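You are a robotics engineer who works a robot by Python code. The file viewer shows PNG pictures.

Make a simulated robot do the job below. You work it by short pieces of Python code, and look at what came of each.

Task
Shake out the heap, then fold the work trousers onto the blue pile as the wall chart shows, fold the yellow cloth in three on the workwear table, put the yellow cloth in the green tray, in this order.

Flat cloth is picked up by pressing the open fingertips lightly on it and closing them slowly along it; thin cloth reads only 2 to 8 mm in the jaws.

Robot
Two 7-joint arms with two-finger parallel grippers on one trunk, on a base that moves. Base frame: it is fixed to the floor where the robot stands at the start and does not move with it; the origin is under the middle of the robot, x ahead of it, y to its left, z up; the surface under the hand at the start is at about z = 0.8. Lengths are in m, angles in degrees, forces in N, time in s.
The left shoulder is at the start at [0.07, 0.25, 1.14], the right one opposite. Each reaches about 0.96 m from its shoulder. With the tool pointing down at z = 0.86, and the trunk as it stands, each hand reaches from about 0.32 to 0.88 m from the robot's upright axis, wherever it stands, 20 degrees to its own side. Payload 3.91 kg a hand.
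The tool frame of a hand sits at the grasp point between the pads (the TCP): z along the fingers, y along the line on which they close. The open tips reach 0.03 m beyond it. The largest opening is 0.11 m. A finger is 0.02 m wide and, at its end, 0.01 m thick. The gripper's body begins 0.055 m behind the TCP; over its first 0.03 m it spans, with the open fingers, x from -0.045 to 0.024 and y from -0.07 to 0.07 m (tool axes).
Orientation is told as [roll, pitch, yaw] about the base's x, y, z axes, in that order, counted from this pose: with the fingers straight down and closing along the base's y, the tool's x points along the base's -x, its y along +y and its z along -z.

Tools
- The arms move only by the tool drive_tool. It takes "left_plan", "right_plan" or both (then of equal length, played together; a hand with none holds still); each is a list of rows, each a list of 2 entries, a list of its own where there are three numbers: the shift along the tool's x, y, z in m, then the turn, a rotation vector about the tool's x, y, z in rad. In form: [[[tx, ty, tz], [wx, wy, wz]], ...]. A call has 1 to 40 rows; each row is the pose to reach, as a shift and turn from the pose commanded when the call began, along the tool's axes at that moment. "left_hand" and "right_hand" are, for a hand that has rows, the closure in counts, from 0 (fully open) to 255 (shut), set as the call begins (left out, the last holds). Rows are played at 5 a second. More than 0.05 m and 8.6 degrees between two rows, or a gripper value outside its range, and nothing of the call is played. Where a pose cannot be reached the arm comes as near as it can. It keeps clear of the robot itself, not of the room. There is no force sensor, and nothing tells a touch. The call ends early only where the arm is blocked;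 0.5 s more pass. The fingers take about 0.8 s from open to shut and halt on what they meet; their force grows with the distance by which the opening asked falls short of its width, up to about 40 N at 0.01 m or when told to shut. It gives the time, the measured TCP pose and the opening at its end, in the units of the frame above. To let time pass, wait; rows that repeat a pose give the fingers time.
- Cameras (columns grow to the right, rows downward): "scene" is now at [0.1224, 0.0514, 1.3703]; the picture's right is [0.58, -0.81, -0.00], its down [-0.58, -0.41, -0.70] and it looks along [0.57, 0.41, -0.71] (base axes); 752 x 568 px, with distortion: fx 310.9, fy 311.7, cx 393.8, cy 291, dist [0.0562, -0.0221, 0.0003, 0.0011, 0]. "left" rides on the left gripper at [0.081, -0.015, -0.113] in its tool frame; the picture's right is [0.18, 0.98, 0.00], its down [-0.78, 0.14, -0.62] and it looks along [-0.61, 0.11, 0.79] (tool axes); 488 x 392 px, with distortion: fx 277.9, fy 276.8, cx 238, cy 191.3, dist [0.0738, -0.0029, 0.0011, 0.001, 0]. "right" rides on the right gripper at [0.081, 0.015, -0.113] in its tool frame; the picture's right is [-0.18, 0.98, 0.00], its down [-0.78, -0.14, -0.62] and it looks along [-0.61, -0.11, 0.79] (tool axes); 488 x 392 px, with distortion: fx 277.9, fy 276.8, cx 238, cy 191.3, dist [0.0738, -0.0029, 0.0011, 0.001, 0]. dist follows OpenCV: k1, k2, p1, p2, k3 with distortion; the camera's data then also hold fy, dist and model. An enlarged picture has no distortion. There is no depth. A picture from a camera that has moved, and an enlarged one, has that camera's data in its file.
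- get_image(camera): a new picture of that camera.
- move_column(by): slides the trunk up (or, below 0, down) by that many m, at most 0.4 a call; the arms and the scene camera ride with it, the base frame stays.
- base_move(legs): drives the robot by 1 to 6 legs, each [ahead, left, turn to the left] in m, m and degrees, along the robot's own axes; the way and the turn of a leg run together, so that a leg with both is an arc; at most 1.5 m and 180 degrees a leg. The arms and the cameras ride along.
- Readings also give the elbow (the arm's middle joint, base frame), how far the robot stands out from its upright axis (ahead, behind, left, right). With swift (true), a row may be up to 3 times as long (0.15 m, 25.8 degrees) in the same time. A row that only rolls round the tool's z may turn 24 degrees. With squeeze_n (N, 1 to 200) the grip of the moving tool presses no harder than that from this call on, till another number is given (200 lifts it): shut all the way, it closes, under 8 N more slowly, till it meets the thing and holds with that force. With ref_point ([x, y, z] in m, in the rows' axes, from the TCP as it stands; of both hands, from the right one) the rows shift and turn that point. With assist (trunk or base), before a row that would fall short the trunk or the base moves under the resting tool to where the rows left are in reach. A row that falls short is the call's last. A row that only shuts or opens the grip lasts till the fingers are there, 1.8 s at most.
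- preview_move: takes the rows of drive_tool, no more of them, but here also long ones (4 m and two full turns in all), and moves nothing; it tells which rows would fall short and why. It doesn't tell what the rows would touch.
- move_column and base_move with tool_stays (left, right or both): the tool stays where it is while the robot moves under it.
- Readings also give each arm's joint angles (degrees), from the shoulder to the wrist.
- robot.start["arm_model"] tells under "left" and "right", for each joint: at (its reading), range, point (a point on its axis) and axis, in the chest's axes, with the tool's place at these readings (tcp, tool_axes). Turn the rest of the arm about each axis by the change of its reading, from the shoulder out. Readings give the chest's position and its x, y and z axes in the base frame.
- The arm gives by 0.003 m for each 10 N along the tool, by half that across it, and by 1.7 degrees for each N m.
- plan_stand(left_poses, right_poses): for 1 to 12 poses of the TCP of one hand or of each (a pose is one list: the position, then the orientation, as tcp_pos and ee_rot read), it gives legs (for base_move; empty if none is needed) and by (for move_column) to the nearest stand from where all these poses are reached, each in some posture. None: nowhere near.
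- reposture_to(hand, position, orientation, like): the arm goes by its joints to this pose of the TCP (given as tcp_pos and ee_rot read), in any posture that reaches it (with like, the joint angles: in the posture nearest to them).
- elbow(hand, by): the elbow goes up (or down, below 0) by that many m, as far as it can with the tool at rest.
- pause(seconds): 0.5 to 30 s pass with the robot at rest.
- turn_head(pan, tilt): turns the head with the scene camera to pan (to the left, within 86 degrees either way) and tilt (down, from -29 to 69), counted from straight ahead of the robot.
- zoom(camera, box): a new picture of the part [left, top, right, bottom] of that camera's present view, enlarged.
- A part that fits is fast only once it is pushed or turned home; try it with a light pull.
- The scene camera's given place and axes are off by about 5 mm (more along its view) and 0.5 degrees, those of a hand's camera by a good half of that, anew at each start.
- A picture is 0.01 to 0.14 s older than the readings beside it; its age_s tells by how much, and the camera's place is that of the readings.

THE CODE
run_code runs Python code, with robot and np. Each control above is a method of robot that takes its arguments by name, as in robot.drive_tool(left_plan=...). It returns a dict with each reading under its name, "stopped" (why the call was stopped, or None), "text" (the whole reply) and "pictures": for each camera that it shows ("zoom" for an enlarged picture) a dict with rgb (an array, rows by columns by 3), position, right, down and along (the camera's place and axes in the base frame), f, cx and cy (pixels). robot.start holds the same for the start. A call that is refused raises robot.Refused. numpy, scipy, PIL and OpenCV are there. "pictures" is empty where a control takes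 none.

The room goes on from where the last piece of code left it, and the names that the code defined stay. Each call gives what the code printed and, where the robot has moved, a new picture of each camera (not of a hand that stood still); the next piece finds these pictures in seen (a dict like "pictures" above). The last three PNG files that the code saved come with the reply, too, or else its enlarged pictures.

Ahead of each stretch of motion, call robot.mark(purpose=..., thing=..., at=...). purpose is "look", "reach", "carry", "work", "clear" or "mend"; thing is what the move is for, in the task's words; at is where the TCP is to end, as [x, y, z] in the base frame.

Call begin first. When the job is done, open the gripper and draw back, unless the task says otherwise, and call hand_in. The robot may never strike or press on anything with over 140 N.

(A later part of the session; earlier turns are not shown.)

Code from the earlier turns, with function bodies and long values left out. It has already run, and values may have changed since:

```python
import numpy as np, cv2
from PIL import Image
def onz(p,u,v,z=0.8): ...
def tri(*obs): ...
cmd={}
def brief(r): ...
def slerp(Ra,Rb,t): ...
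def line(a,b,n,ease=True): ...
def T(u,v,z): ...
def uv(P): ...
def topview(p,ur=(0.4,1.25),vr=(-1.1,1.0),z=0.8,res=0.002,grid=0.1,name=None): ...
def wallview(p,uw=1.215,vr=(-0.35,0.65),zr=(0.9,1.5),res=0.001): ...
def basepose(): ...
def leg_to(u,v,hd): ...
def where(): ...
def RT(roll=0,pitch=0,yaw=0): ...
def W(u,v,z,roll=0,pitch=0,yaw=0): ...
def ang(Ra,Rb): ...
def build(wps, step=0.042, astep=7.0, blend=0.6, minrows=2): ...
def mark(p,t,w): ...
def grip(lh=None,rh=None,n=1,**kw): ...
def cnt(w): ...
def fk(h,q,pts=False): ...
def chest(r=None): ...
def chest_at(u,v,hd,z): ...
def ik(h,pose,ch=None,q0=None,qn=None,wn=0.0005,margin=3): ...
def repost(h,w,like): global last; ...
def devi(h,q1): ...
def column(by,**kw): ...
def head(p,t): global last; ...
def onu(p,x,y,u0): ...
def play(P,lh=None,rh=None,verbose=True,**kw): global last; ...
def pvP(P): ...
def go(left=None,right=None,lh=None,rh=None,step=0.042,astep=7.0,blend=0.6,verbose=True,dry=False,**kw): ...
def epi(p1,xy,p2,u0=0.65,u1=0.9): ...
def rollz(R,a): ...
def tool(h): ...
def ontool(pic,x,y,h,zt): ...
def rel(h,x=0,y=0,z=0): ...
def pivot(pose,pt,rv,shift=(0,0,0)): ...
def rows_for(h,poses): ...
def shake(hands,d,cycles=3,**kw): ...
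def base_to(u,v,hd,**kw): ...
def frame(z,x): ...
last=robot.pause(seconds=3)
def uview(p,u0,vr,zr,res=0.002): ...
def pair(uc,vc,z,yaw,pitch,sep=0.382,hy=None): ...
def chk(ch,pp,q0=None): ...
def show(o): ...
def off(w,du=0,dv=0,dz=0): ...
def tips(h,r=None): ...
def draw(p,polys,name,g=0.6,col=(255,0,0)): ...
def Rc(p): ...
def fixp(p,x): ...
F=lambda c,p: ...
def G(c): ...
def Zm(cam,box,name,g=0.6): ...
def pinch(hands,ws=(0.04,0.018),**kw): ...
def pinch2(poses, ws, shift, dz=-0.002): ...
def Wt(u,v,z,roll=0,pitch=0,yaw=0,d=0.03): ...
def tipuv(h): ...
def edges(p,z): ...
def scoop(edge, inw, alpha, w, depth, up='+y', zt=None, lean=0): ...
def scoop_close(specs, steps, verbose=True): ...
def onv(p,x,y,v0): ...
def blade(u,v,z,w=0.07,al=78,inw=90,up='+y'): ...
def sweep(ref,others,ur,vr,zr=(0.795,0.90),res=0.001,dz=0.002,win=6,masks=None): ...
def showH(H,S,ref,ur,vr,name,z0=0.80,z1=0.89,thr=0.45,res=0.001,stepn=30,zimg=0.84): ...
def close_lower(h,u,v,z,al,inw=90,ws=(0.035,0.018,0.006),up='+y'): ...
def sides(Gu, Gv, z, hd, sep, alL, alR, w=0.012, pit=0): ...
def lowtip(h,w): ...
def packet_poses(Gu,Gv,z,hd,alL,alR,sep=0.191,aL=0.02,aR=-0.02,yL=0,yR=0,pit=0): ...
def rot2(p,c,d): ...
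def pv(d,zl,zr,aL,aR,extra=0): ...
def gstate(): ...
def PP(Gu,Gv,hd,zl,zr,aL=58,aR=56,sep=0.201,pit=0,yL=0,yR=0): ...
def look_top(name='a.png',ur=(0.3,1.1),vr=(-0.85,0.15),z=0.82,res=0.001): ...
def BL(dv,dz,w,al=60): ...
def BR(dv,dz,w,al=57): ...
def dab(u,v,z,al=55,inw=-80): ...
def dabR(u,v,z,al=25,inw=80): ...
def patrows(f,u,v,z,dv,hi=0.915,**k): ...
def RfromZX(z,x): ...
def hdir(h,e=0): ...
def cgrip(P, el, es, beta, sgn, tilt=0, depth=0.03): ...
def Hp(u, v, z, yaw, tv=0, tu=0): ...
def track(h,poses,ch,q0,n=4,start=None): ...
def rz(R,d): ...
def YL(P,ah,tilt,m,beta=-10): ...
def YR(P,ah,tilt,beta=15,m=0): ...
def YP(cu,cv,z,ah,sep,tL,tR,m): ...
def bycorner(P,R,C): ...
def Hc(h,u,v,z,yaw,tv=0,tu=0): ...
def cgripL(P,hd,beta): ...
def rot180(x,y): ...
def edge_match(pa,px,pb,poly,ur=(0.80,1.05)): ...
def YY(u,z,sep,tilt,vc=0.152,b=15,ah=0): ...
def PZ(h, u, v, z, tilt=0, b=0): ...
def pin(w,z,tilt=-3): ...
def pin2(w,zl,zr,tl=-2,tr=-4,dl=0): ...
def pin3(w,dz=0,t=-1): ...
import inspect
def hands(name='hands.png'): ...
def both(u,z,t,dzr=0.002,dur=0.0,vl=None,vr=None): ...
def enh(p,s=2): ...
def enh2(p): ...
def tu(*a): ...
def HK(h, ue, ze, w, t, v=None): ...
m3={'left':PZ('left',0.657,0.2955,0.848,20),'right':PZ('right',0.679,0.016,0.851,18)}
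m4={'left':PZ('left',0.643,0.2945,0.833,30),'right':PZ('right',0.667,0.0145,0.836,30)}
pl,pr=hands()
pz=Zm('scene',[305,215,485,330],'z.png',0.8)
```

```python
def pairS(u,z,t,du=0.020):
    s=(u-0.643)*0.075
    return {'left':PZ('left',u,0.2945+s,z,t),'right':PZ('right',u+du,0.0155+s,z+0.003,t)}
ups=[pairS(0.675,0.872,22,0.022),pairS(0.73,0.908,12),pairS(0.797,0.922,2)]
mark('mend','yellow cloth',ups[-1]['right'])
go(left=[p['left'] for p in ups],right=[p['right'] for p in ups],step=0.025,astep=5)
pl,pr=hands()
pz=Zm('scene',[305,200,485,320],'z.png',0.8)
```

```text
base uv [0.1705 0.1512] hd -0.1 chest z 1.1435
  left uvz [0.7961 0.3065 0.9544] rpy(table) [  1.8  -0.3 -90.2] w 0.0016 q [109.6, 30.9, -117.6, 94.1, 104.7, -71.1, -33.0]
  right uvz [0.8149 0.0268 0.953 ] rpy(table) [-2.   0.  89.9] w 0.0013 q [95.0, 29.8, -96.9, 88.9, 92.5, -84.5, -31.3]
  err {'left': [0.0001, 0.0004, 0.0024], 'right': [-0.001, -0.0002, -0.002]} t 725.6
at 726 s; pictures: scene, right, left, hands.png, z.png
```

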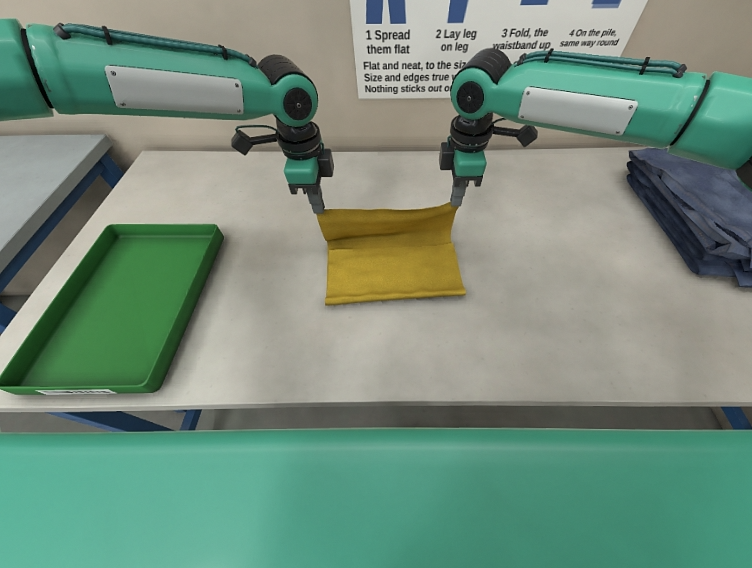

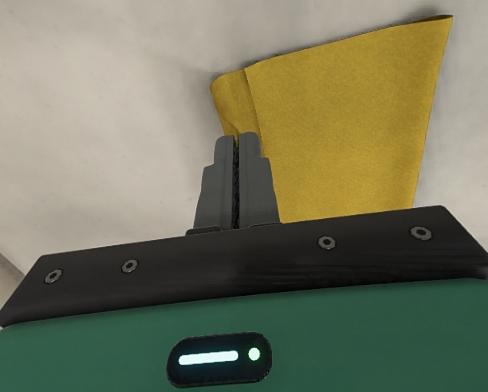

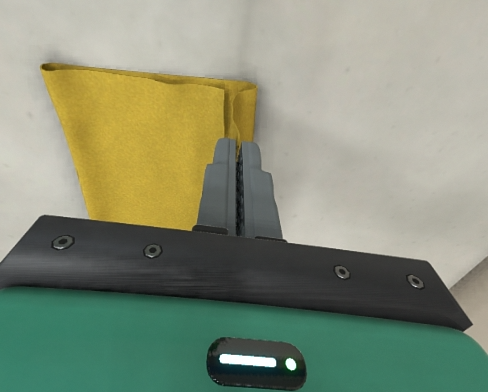

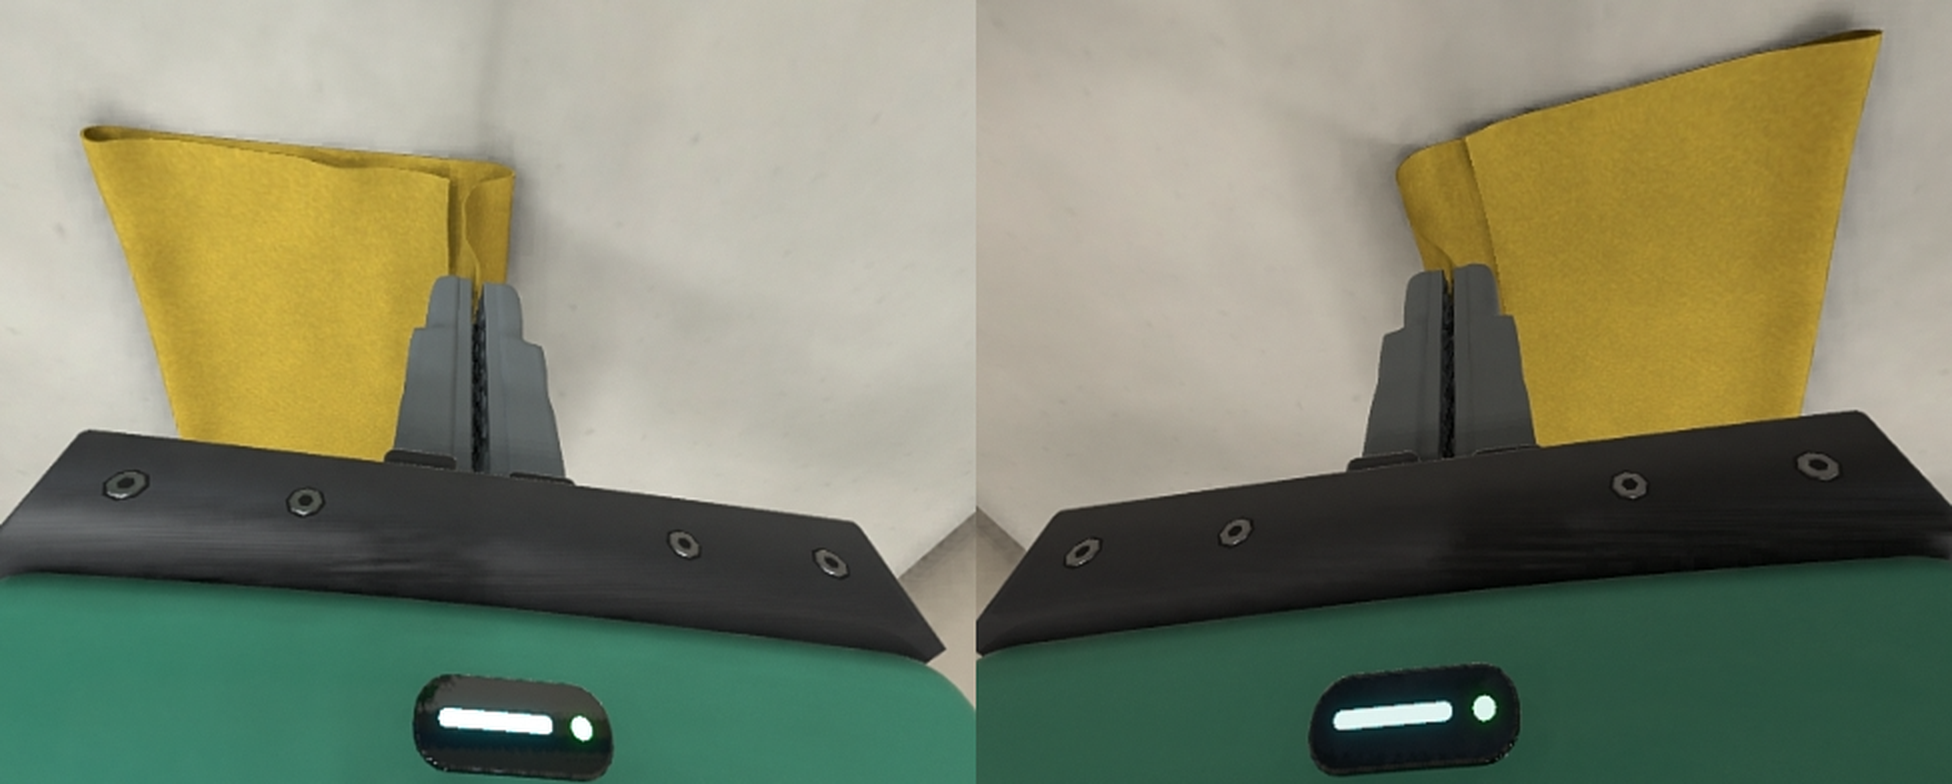

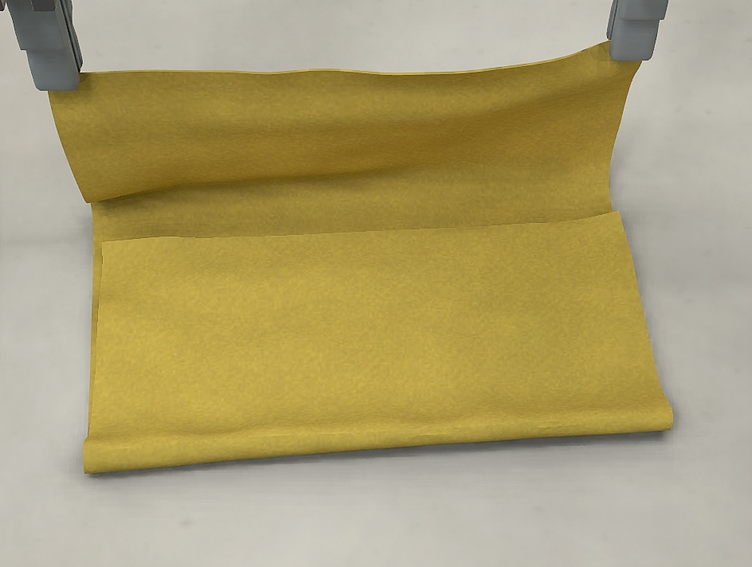

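```python
for x,y in((84,473),(673,428),(103,240),(370,231),(620,212)): print('  scene',(x,y),uv(onz(pz,x,y,0.806)).round(4))
print('L',uv(onz(pl,40,67,0.808)).round(4),uv(onz(pl,224,89,0.806)).round(4),'R',uv(onz(pr,453,16,0.808)).round(4),uv(onz(pr,245,69,0.806)).round(4))
dn=[pairS(0.745,0.905,10),pairS(0.70,0.875,20),pairS(0.674,0.848,28,0.018)]
mark('work','yellow cloth',dn[-1]['right'])
go(left=[p['left'] for p in dn],right=[p['right'] for p in dn],step=0.022,astep=5)
pl,pr=hands()
pz=Zm('scene',[305,215,485,330],'z.png',0.8)
```

```text
scene (84, 473) [0.6409 0.2976 0.806 ]
  scene (673, 428) [0.6657 0.0017 0.806 ]
  scene (103, 240) [0.7958 0.3054 0.806 ]
  scene (370, 231) [0.8014 0.1548 0.806 ]
  scene (620, 212) [0.8149 0.0116 0.806 ]
L [0.6386 0.2933 0.808 ] [0.7905 0.3027 0.806 ] R [0.6557 0.005  0.808 ] [0.8118 0.0128 0.806 ]
base uv [0.1706 0.1513] hd -0.1 chest z 1.1393
  left uvz [0.6605 0.2955 0.8765] rpy(table) [ 27.7   0.2 -89.8] w 0.0015 q [106.2, 35.5, -125.3, 130.7, 52.8, -67.0, 16.3]
  right uvz [0.678  0.017  0.8773] rpy(table) [-27.7  -0.1  89.9] w 0.0013 q [90.4, 40.3, -106.9, 127.6, 51.2, -77.5, 5.0]
  err {'left': [0.0006, -0.0013, 0.002], 'right': [0.0001, -0.0009, -0.0002]} t 728.5
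at 729 s; pictures: scene, right, left, hands.png, z.png
```

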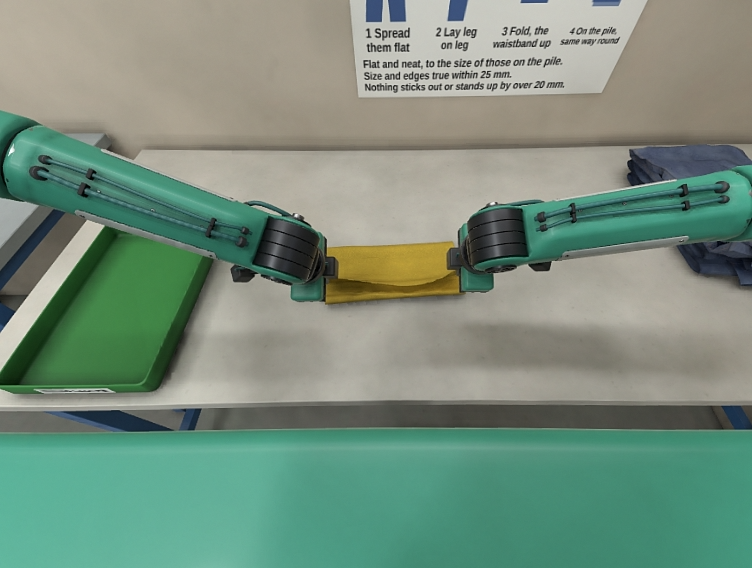

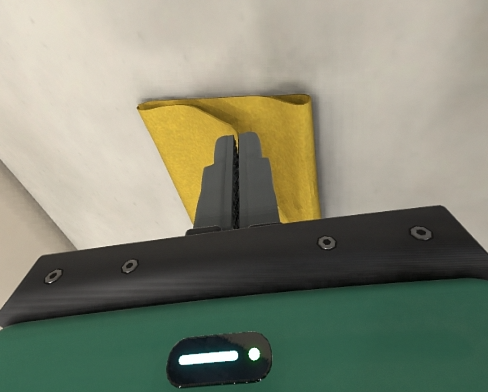

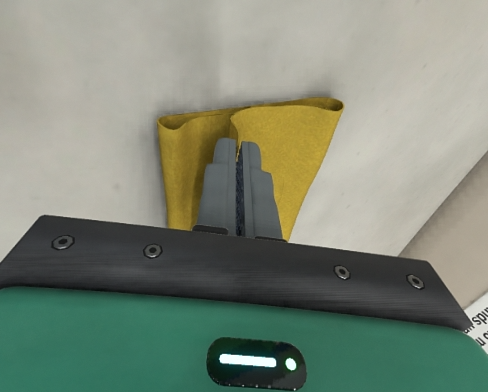

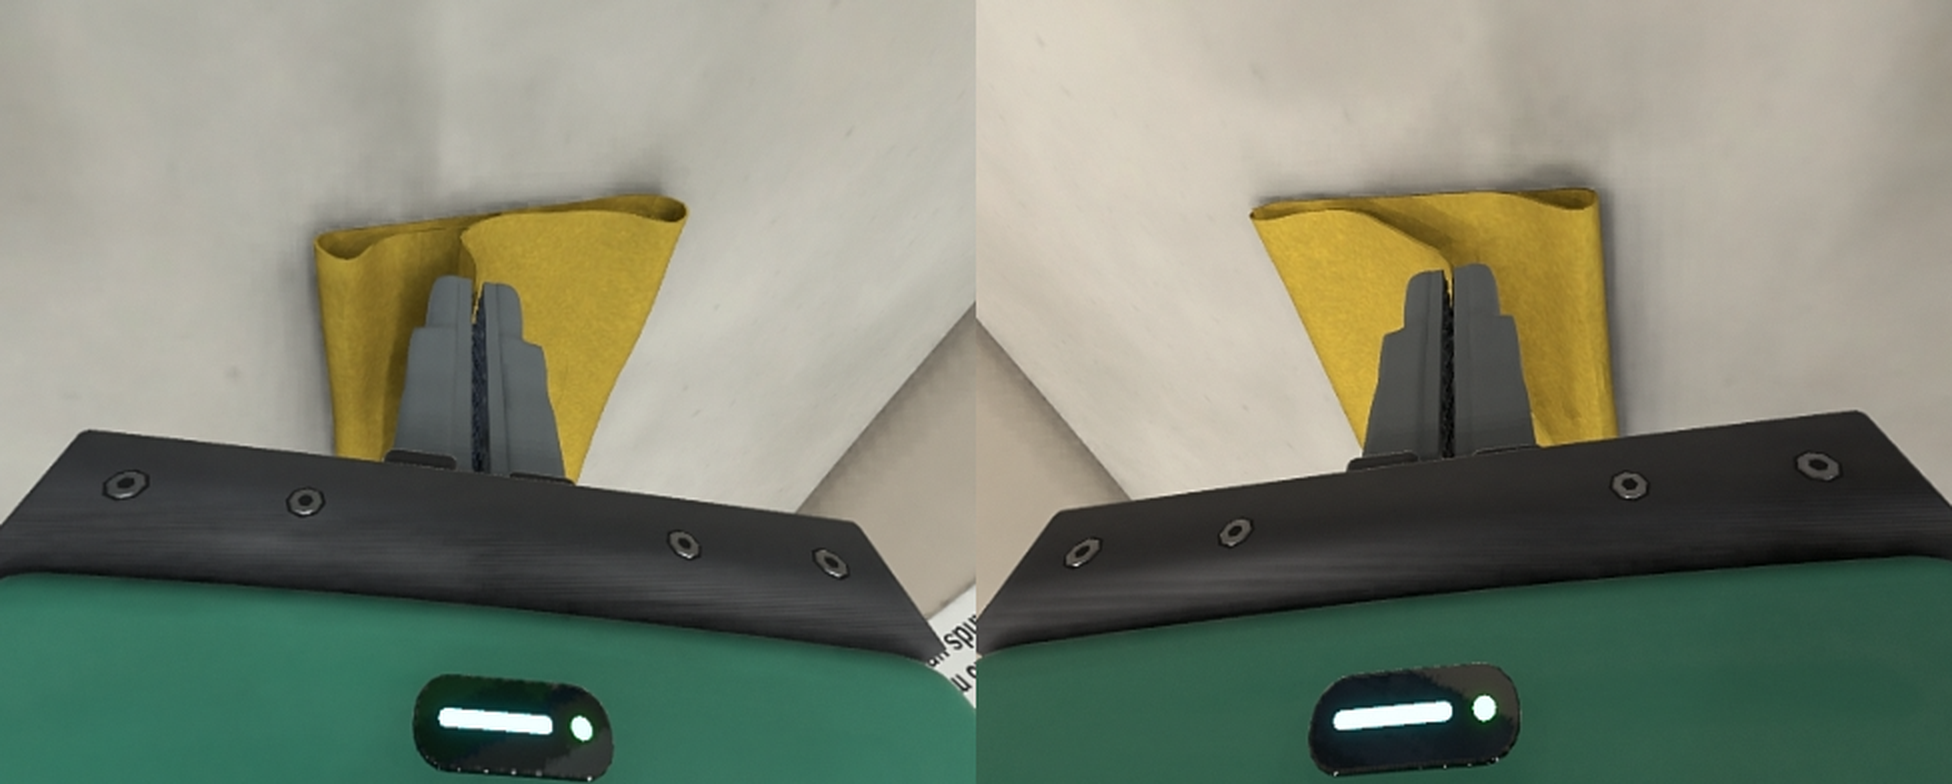

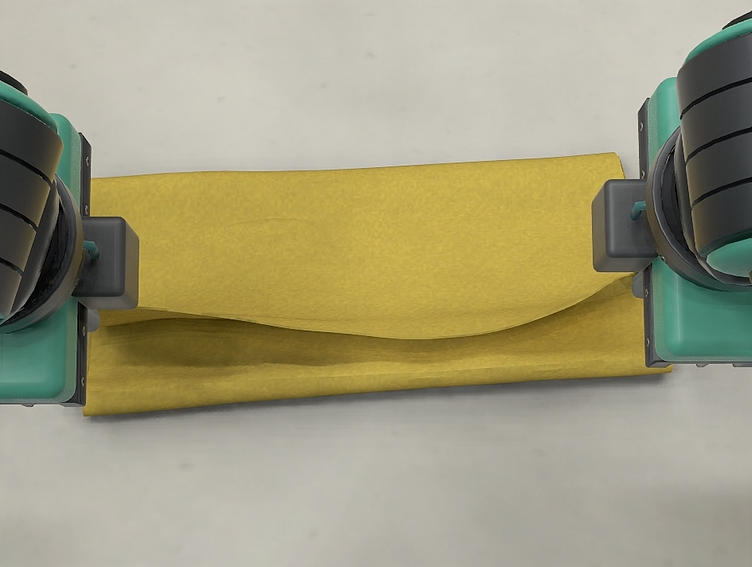

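```python
for x,y in((84,415),(671,373),(92,178),(370,168),(615,152)): print('  scene',(x,y),uv(onz(pz,x,y,0.808)).round(4))
print('L',uv(onz(pl,157,121,0.808)).round(4),uv(onz(pl,344,106,0.808)).round(4),'R',uv(onz(pr,310,97,0.808)).round(4),uv(onz(pr,137,108,0.808)).round(4))
print([np.round(onv(pl,x,y,0.301),4)[[0,2]].tolist() for x,y in((237,139),(231,117),(245,108),(290,105),(330,109),(344,106))])
print([np.round(onv(pr,x,y,0.012),4)[[0,2]].tolist() for x,y in((236,132),(220,122),(190,106),(160,106),(137,108))])
```

```text
scene (84, 415) [0.6402 0.2967 0.808 ]
  scene (671, 373) [0.663  0.0038 0.808 ]
  scene (92, 178) [0.7979 0.3111 0.808 ]
  scene (370, 168) [0.8042 0.1547 0.808 ]
  scene (615, 152) [0.8154 0.015  0.808 ]
L [0.6394 0.298  0.808 ] [0.8017 0.3042 0.808 ] R [0.6616 0.0022 0.808 ] [0.8116 0.0132 0.808 ]
[[0.678, 0.8418], [0.6887, 0.8122], [0.7077, 0.7983], [0.7531, 0.795], [0.7889, 0.8057], [0.8108, 0.8009]]
[[0.6982, 0.8371], [0.7165, 0.8256], [0.758, 0.8027], [0.7875, 0.8048], [0.8084, 0.8105]]
at 729 s; pictures: none, as the robot has not moved
```

```python
e1={'left':PZ('left',0.664,0.296,0.836,33),'right':PZ('right',0.685,0.017,0.839,33)}
e2={'left':PZ('left',0.657,0.2955,0.8245,38),'right':PZ('right',0.679,0.0165,0.8275,38)}
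mark('work','yellow cloth',e2['right'])
play({h:line(cmd[h],e1[h],2,False)+line(e1[h],e2[h],2,False)+[e2[h]] for h in e1})
pl,pr=hands()
pz=Zm('scene',[305,215,485,330],'z.png',0.8)
```

```text
base uv [0.1706 0.1513] hd -0.1 chest z 1.1434
  left uvz [0.638  0.2944 0.8507] rpy(table) [ 38.   -0.1 -89.9] w 0.0015 q [97.7, 34.2, -127.3, 135.2, 32.0, -76.8, 27.6]
  right uvz [0.6616 0.0167 0.8512] rpy(table) [-37.9  -0.2  89.9] w 0.0013 q [84.7, 39.9, -111.5, 131.8, 31.3, -81.1, 13.9]
  err {'left': [-0.0006, -0.0011, 0.0026], 'right': [0.0011, 0.0002, 0.0001]} t 730.1
at 730 s; pictures: scene, right, left, hands.png, z.png
```

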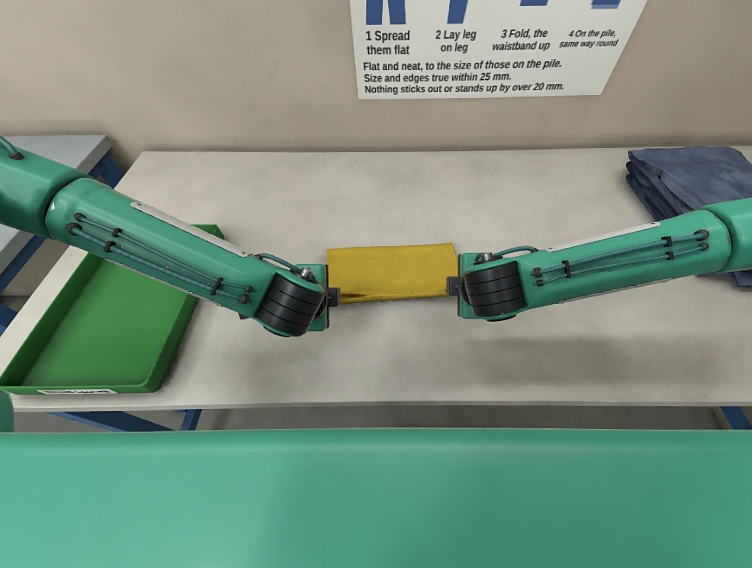

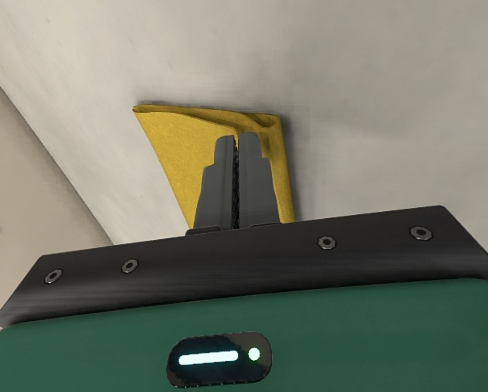

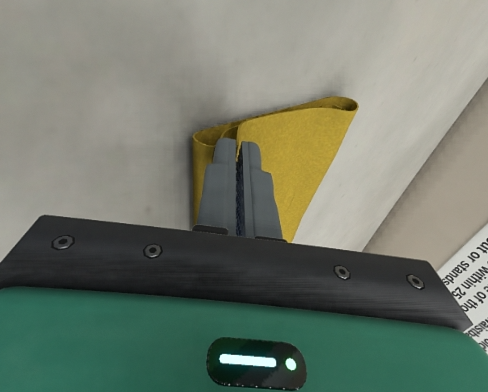

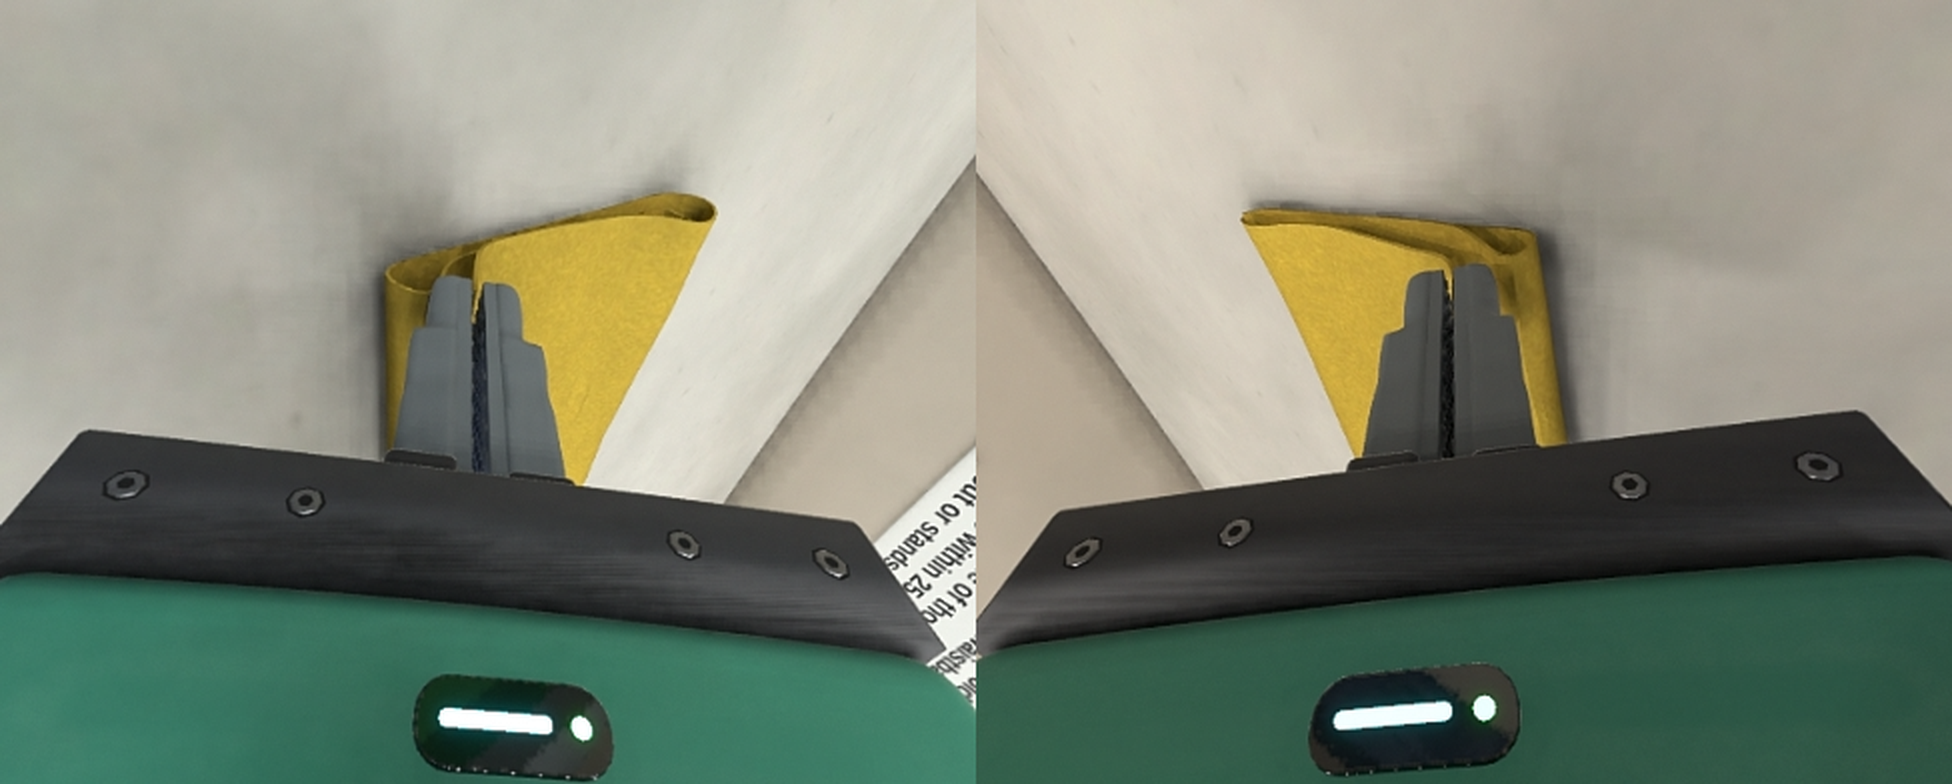

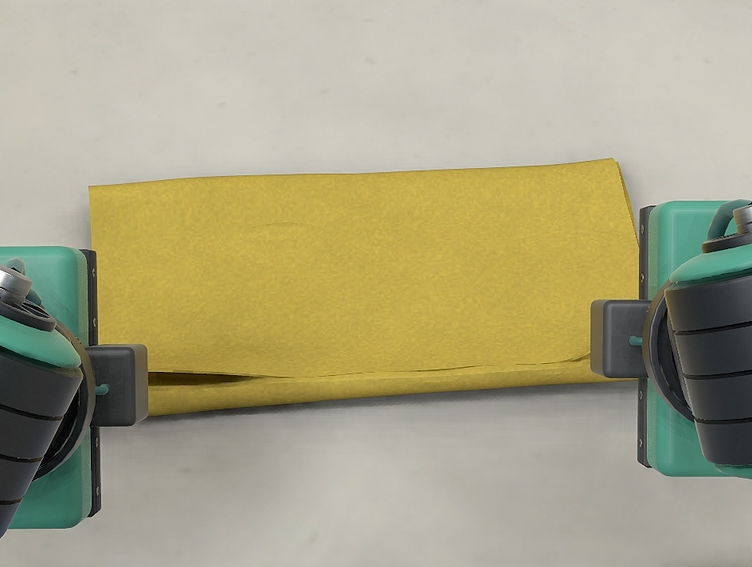

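```python
def pr2(ul,ur,z,t): return {'left':PZ('left',ul,0.2955,z,t),'right':PZ('right',ur,0.0165,z+0.003,t)}
C1=pr2(0.657,0.679,0.828,38); C2=pr2(0.640,0.662,0.838,36); C3=pr2(0.634,0.655,0.86,26); C4=pr2(0.65,0.67,0.885,8)
mark('clear','yellow cloth',C4['right'])
play({h:line(cmd[h],C1[h],2,False)+[C1[h]] for h in C1},cnt(0.014),cnt(0.014),verbose=False)
play({h:line(C1[h],C2[h],3,False)+line(C2[h],C3[h],2,False)+line(C3[h],C4[h],3,False) for h in C1})
pl,pr=hands()
pz=Zm('scene',[305,215,485,330],'z.png',0.8)
```

```text
base uv [0.1706 0.1513] hd -0.1 chest z 1.142
  left uvz [0.6465 0.2969 0.9153] rpy(table) [  7.6   0.2 -90. ] w 0.0138 q [109.3, 37.7, -118.2, 124.6, 85.5, -67.7, -4.4]
  right uvz [0.6667 0.0165 0.9168] rpy(table) [-7.9  0.1 89.9] w 0.0131 q [94.3, 40.3, -100.7, 121.0, 80.5, -80.4, -8.4]
  err {'left': [0.0006, 0.0014, 0.0006], 'right': [0.0009, 0.0, -0.0009]} t 732.8
at 733 s; pictures: scene, right, left, hands.png, z.png
```

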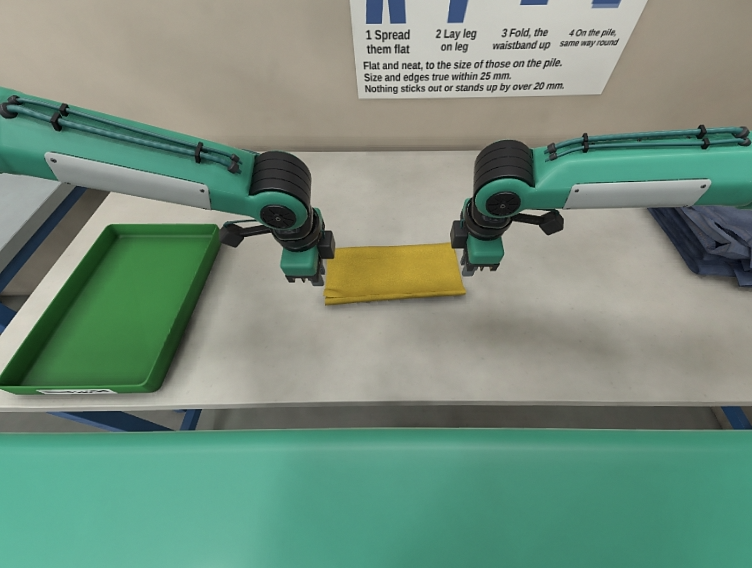

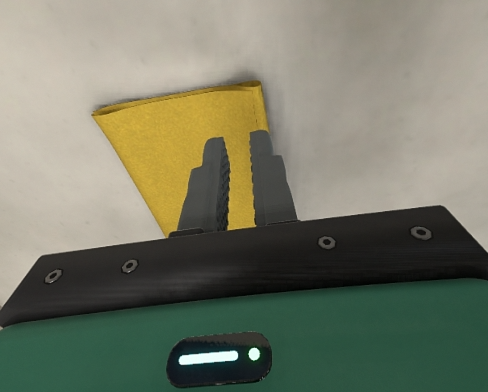

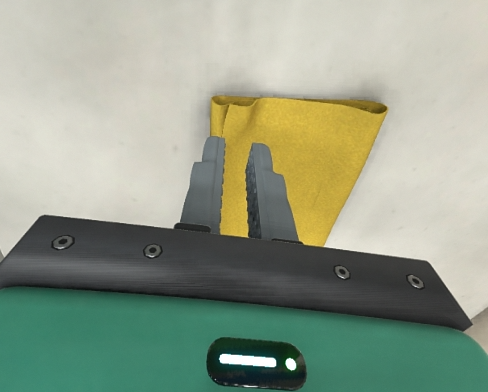

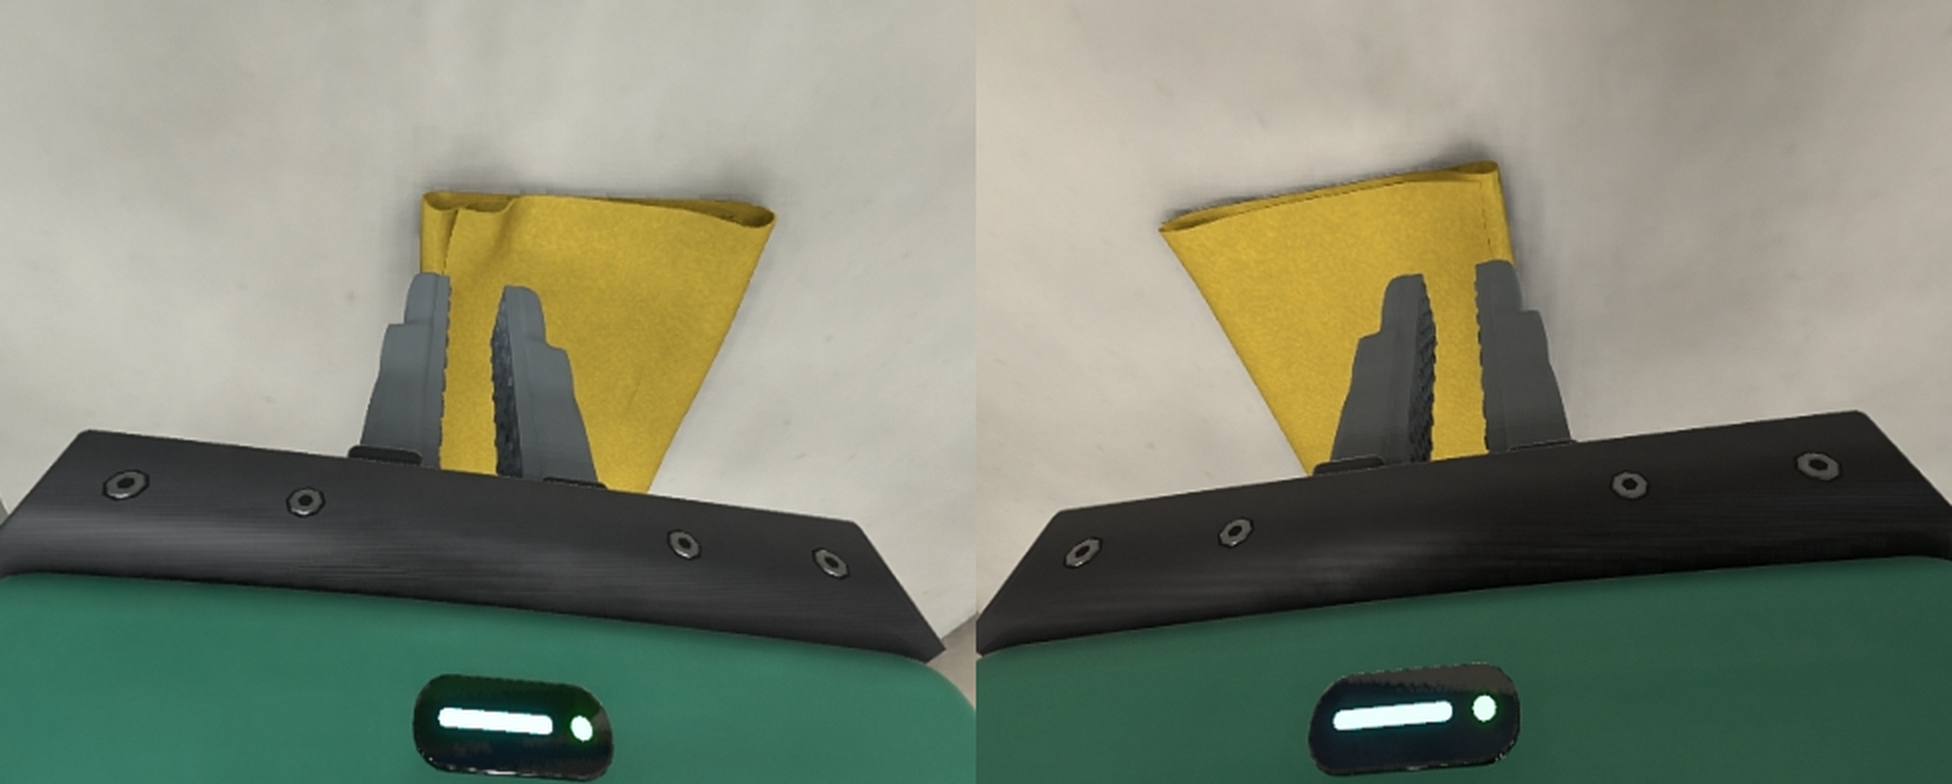

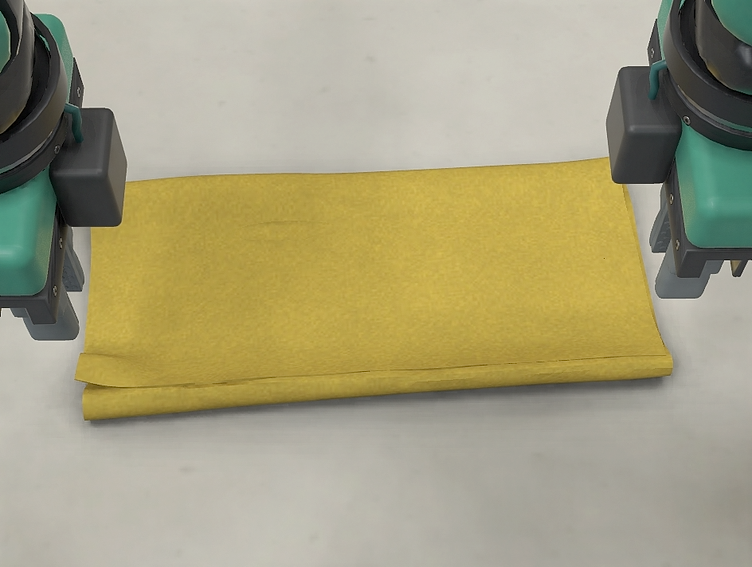

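```python
for x,y in((84,419),(671,375),(130,183),(370,171),(608,158),(76,379),(130,387),(370,371),(668,353),(275,223)): print('  scene',(x,y),uv(onz(pz,x,y,0.81)).round(4))
zl=Zm('left',[200,70,300,150],'zl.png',0.8); zl2=Zm('left',[300,75,400,155],'zl2.png',0.8)
s1=Zm('scene',[315,238,405,312],None); Image.fromarray(enh2(s1)).save('b.png')
```

```text
scene (84, 419) [0.6387 0.2967 0.81  ]
  scene (671, 375) [0.6627 0.0037 0.81  ]
  scene (130, 183) [0.795  0.2896 0.81  ]
  scene (370, 171) [0.803  0.1548 0.81  ]
  scene (608, 158) [0.8119 0.0193 0.81  ]
  scene (76, 379) [0.6625 0.3036 0.81  ]
  scene (130, 387) [0.6575 0.2759 0.81  ]
  scene (370, 371) [0.6663 0.1554 0.81  ]
  scene (668, 353) [0.6763 0.0034 0.81  ]
  scene (275, 223) [0.7649 0.2071 0.81  ]
at 733 s; pictures: zl.png, zl2.png, b.png
```

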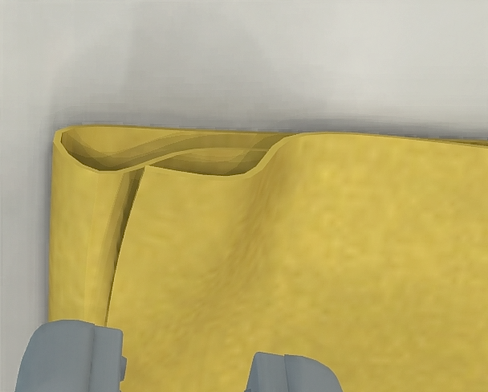

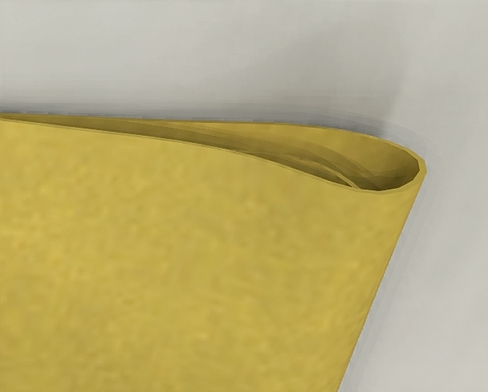

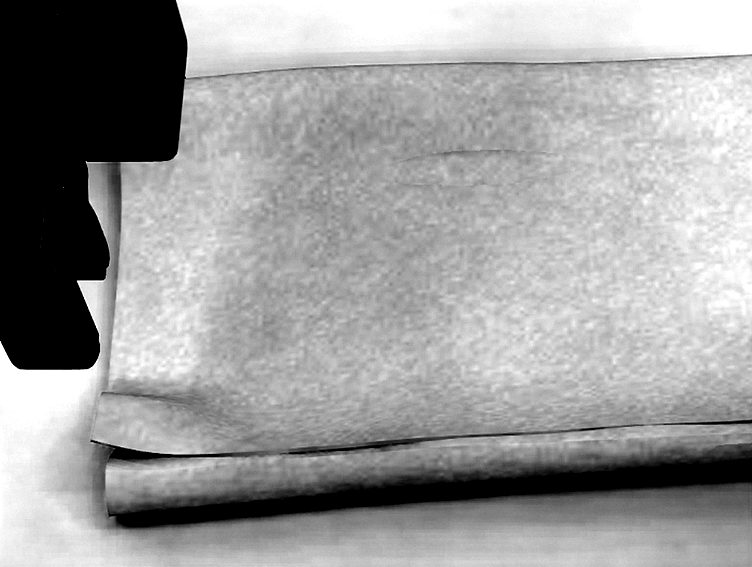

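```python
for nm,a,b in (('hump',(245,173),(103,393)),('corner',(148,166),(91,441)),('loop top',(100,170),(107,462))):
    o=tri((zl,*a),(s1,*b)); print(nm,uv(o[0]).round(4),np.round(o[1],4))
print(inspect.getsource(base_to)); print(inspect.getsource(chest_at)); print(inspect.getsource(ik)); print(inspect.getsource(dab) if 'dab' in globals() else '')
ps=G('scene')
for x,y in((100,408),(250,407),(400,404),(600,403),(100,412),(400,409)): print((x,y),uv(onz(ps,x,y,0.80)).round(4))
ze=Zm('scene',[0,360,260,440],'z.png',0.7)
```

```text
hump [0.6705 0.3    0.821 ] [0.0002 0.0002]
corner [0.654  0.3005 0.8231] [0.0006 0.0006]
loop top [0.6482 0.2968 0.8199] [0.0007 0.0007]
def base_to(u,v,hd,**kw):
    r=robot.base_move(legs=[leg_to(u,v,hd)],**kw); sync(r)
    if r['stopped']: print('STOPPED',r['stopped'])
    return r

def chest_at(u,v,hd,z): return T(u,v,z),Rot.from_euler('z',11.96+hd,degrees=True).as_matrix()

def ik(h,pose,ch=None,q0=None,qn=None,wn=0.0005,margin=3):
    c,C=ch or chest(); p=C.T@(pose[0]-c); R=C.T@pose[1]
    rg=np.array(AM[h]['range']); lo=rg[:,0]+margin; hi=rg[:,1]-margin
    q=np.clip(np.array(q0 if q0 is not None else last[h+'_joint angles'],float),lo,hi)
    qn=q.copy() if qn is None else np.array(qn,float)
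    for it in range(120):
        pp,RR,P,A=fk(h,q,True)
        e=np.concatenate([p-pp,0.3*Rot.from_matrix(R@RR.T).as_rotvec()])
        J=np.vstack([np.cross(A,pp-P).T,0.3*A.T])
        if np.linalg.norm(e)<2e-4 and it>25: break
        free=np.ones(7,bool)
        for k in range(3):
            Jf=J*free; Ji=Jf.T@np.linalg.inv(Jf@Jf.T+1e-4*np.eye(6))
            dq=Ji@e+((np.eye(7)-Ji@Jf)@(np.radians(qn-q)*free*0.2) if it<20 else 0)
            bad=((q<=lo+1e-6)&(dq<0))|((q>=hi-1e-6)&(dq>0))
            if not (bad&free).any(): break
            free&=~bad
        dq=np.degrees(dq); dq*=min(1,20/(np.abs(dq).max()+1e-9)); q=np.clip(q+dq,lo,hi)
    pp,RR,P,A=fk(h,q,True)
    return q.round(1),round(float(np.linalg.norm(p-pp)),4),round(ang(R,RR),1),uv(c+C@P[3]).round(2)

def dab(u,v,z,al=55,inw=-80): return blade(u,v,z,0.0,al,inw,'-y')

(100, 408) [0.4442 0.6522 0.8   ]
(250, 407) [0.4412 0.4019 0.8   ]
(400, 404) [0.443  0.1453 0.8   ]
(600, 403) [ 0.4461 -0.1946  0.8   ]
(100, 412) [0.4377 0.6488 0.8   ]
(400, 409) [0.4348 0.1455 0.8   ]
at 733 s; pictures: z.png
```

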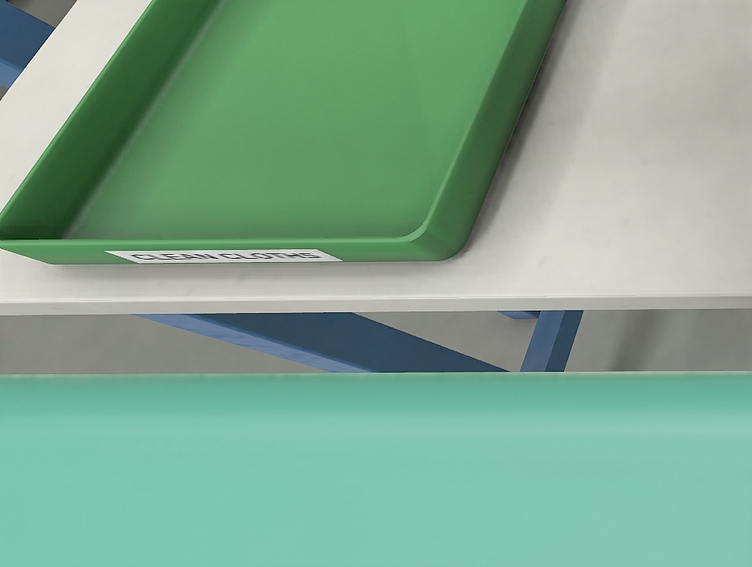

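```python
HS=('left','right')
def HN(h,ue,ze,w,t,v):
    a=np.radians(t); c=np.array([np.cos(a),np.sin(a)])
    return PZ(h,ue+c[0]*w/2,v,ze+c[1]*w/2,t)
vg={'left':0.268,'right':0.037}
for bu in (-0.045,-0.08,-0.12):
    ch=chest_at(bu,0.151,0,1.14)
    print('base',bu)
    for h in HS:
        q0=last[h+'_joint angles']
        seq=[PZ(h,0.475,vg[h],0.806,0),PZ(h,0.45,vg[h],0.86,25),HN(h,0.385,0.775,0.09,55,vg[h]),HN(h,0.435,0.76,0.09,55,vg[h]),HN(h,0.441,0.806,0.005,55,vg[h]),PZ(h,0.52,vg[h],0.95,15),PZ(h,0.55,vg[h],1.04,0)]
        oo=track(h,seq,ch,q0,4,None)
        for o in oo: print('  ',h,np.round(o[0]),o[1],o[2],o[3])
```

```text
base -0.045
   left [  99.   30. -119.  108.   90.  -64.  -14.] 0.0 0.0 [0.37 0.59 1.19]
   left [ 104.   33. -120.  129.   58.  -69.   14.] 0.0 0.0 [0.36 0.6  1.21]
   left [  87.   25. -132.  137.    9.  -98.   40.] 0.0 0.0 [0.39 0.55 1.11]
   left [  89.   26. -132.  130.   10.  -89.   38.] 0.0 0.0 [0.39 0.56 1.12]
   left [  89.   26. -132.  133.   10.  -92.   38.] 0.0 0.0 [0.39 0.56 1.12]
   left [ 108.   35. -109.  113.   86.  -73.  -12.] 0.0 0.0 [0.35 0.61 1.24]
   left [ 111.   30. -102.   94.  108.  -88.  -29.] 0.0 0.0 [0.35 0.58 1.27]
   right [  86.   34. -103.  108.   82.  -77.  -15.] 0.0 0.0 [ 0.36 -0.31  1.11]
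   right [  90.   37. -105.  128.   56.  -81.    7.] 0.0 0.0 [ 0.35 -0.33  1.14]
   right [  77.   31. -122.  137.    4. -100.   27.] 0.0 0.0 [ 0.36 -0.29  1.05]
   right [  78.   32. -121.  130.    6.  -91.   26.] 0.0 0.0 [ 0.36 -0.3   1.06]
   right [  78.   32. -121.  133.    6.  -94.   26.] 0.0 0.0 [ 0.36 -0.3   1.06]
   right [ 97.  36. -95. 112.  80. -84. -12.] 0.0 0.0 [ 0.36 -0.32  1.18]
   right [102.  30. -89.  93. 101. -97. -26.] 0.0 0.0 [ 0.37 -0.28  1.21]
base -0.08
   left [  98.   29. -118.  102.   92.  -65.  -20.] 0.0 0.0 [0.34 0.58 1.18]
   left [ 103.   33. -119.  123.   60.  -67.    9.] 0.0 0.0 [0.32 0.6  1.21]
   left [  88.   28. -130.  133.   10.  -92.   36.] 0.0 0.0 [0.35 0.57 1.12]
   left [  89.   28. -130.  126.   10.  -84.   34.] 0.0 0.0 [0.35 0.57 1.12]
   left [  89.   28. -129.  129.   11.  -87.   34.] 0.0 0.0 [0.35 0.57 1.12]
   left [ 107.   33. -108.  106.   87.  -73.  -17.] 0.0 0.0 [0.32 0.6  1.24]
   left [ 110.   28. -102.   86.  108.  -89.  -34.] 0.0 0.0 [0.33 0.57 1.26]
   right [  86.   32. -102.  101.   84.  -77.  -20.] 0.0 0.0 [ 0.34 -0.3   1.11]
   right [  90.   36. -104.  123.   57.  -78.    2.] 0.0 0.0 [ 0.32 -0.32  1.14]
   right [  77.   33. -118.  133.    6.  -94.   24.] 0.0 0.0 [ 0.32 -0.3   1.05]
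   right [  78.   33. -117.  125.    7.  -86.   22.] 0.0 0.0 [ 0.32 -0.3   1.06]
   right [  78.   33. -117.  129.    7.  -89.   23.] 0.0 0.0 [ 0.32 -0.31  1.06]
   right [ 96.  34. -94. 106.  80. -83. -17.] 0.0 0.0 [ 0.33 -0.31  1.17]
   right [101.  27. -88.  86.  99. -97. -31.] 0.0 0.0 [ 0.34 -0.27  1.21]
base -0.12
   left [  96.   27. -116.   94.   94.  -66.  -26.] 0.0 0.0 [0.31 0.57 1.17]
   left [ 103.   33. -118.  117.   63.  -65.    3.] 0.0 0.0 [0.29 0.6  1.21]
   left [  88.   30. -127.  128.   11.  -86.   31.] 0.0 0.0 [0.3  0.58 1.12]
   left [  88.   30. -126.  120.   12.  -78.   30.] 0.0 0.0 [0.3  0.58 1.12]
   left [  89.   30. -126.  124.   12.  -81.   30.] 0.0 0.0 [0.3  0.58 1.12]
   left [ 105.   31. -107.   98.   87.  -73.  -22.] 0.0 0.0 [0.29 0.59 1.23]
   left [ 108.   24. -101.   77.  106.  -90.  -39.] 0.0 0.0 [0.3  0.54 1.25]
   right [  86.   29. -101.   93.   86.  -77.  -25.] 0.0 0.0 [ 0.3  -0.28  1.11]
   right [  90.   36. -103.  116.   59.  -76.   -3.] 0.0 0.0 [ 0.28 -0.32  1.14]
   right [  77.   34. -115.  128.    8.  -88.   20.] 0.0 0.0 [ 0.28 -0.31  1.06]
   right [  78.   34. -114.  120.    9.  -81.   19.] 0.0 0.0 [ 0.28 -0.31  1.06]
   right [  78.   34. -114.  123.    9.  -84.   19.] 0.0 0.0 [ 0.28 -0.31  1.06]
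   right [ 95.  32. -93.  98.  80. -83. -23.] 0.0 0.0 [ 0.3  -0.29  1.17]
   right [100.  24. -88.  76.  98. -98. -37.] 0.0 0.0 [ 0.31 -0.24  1.21]
at 733 s; pictures: none, as the robot has not moved
```

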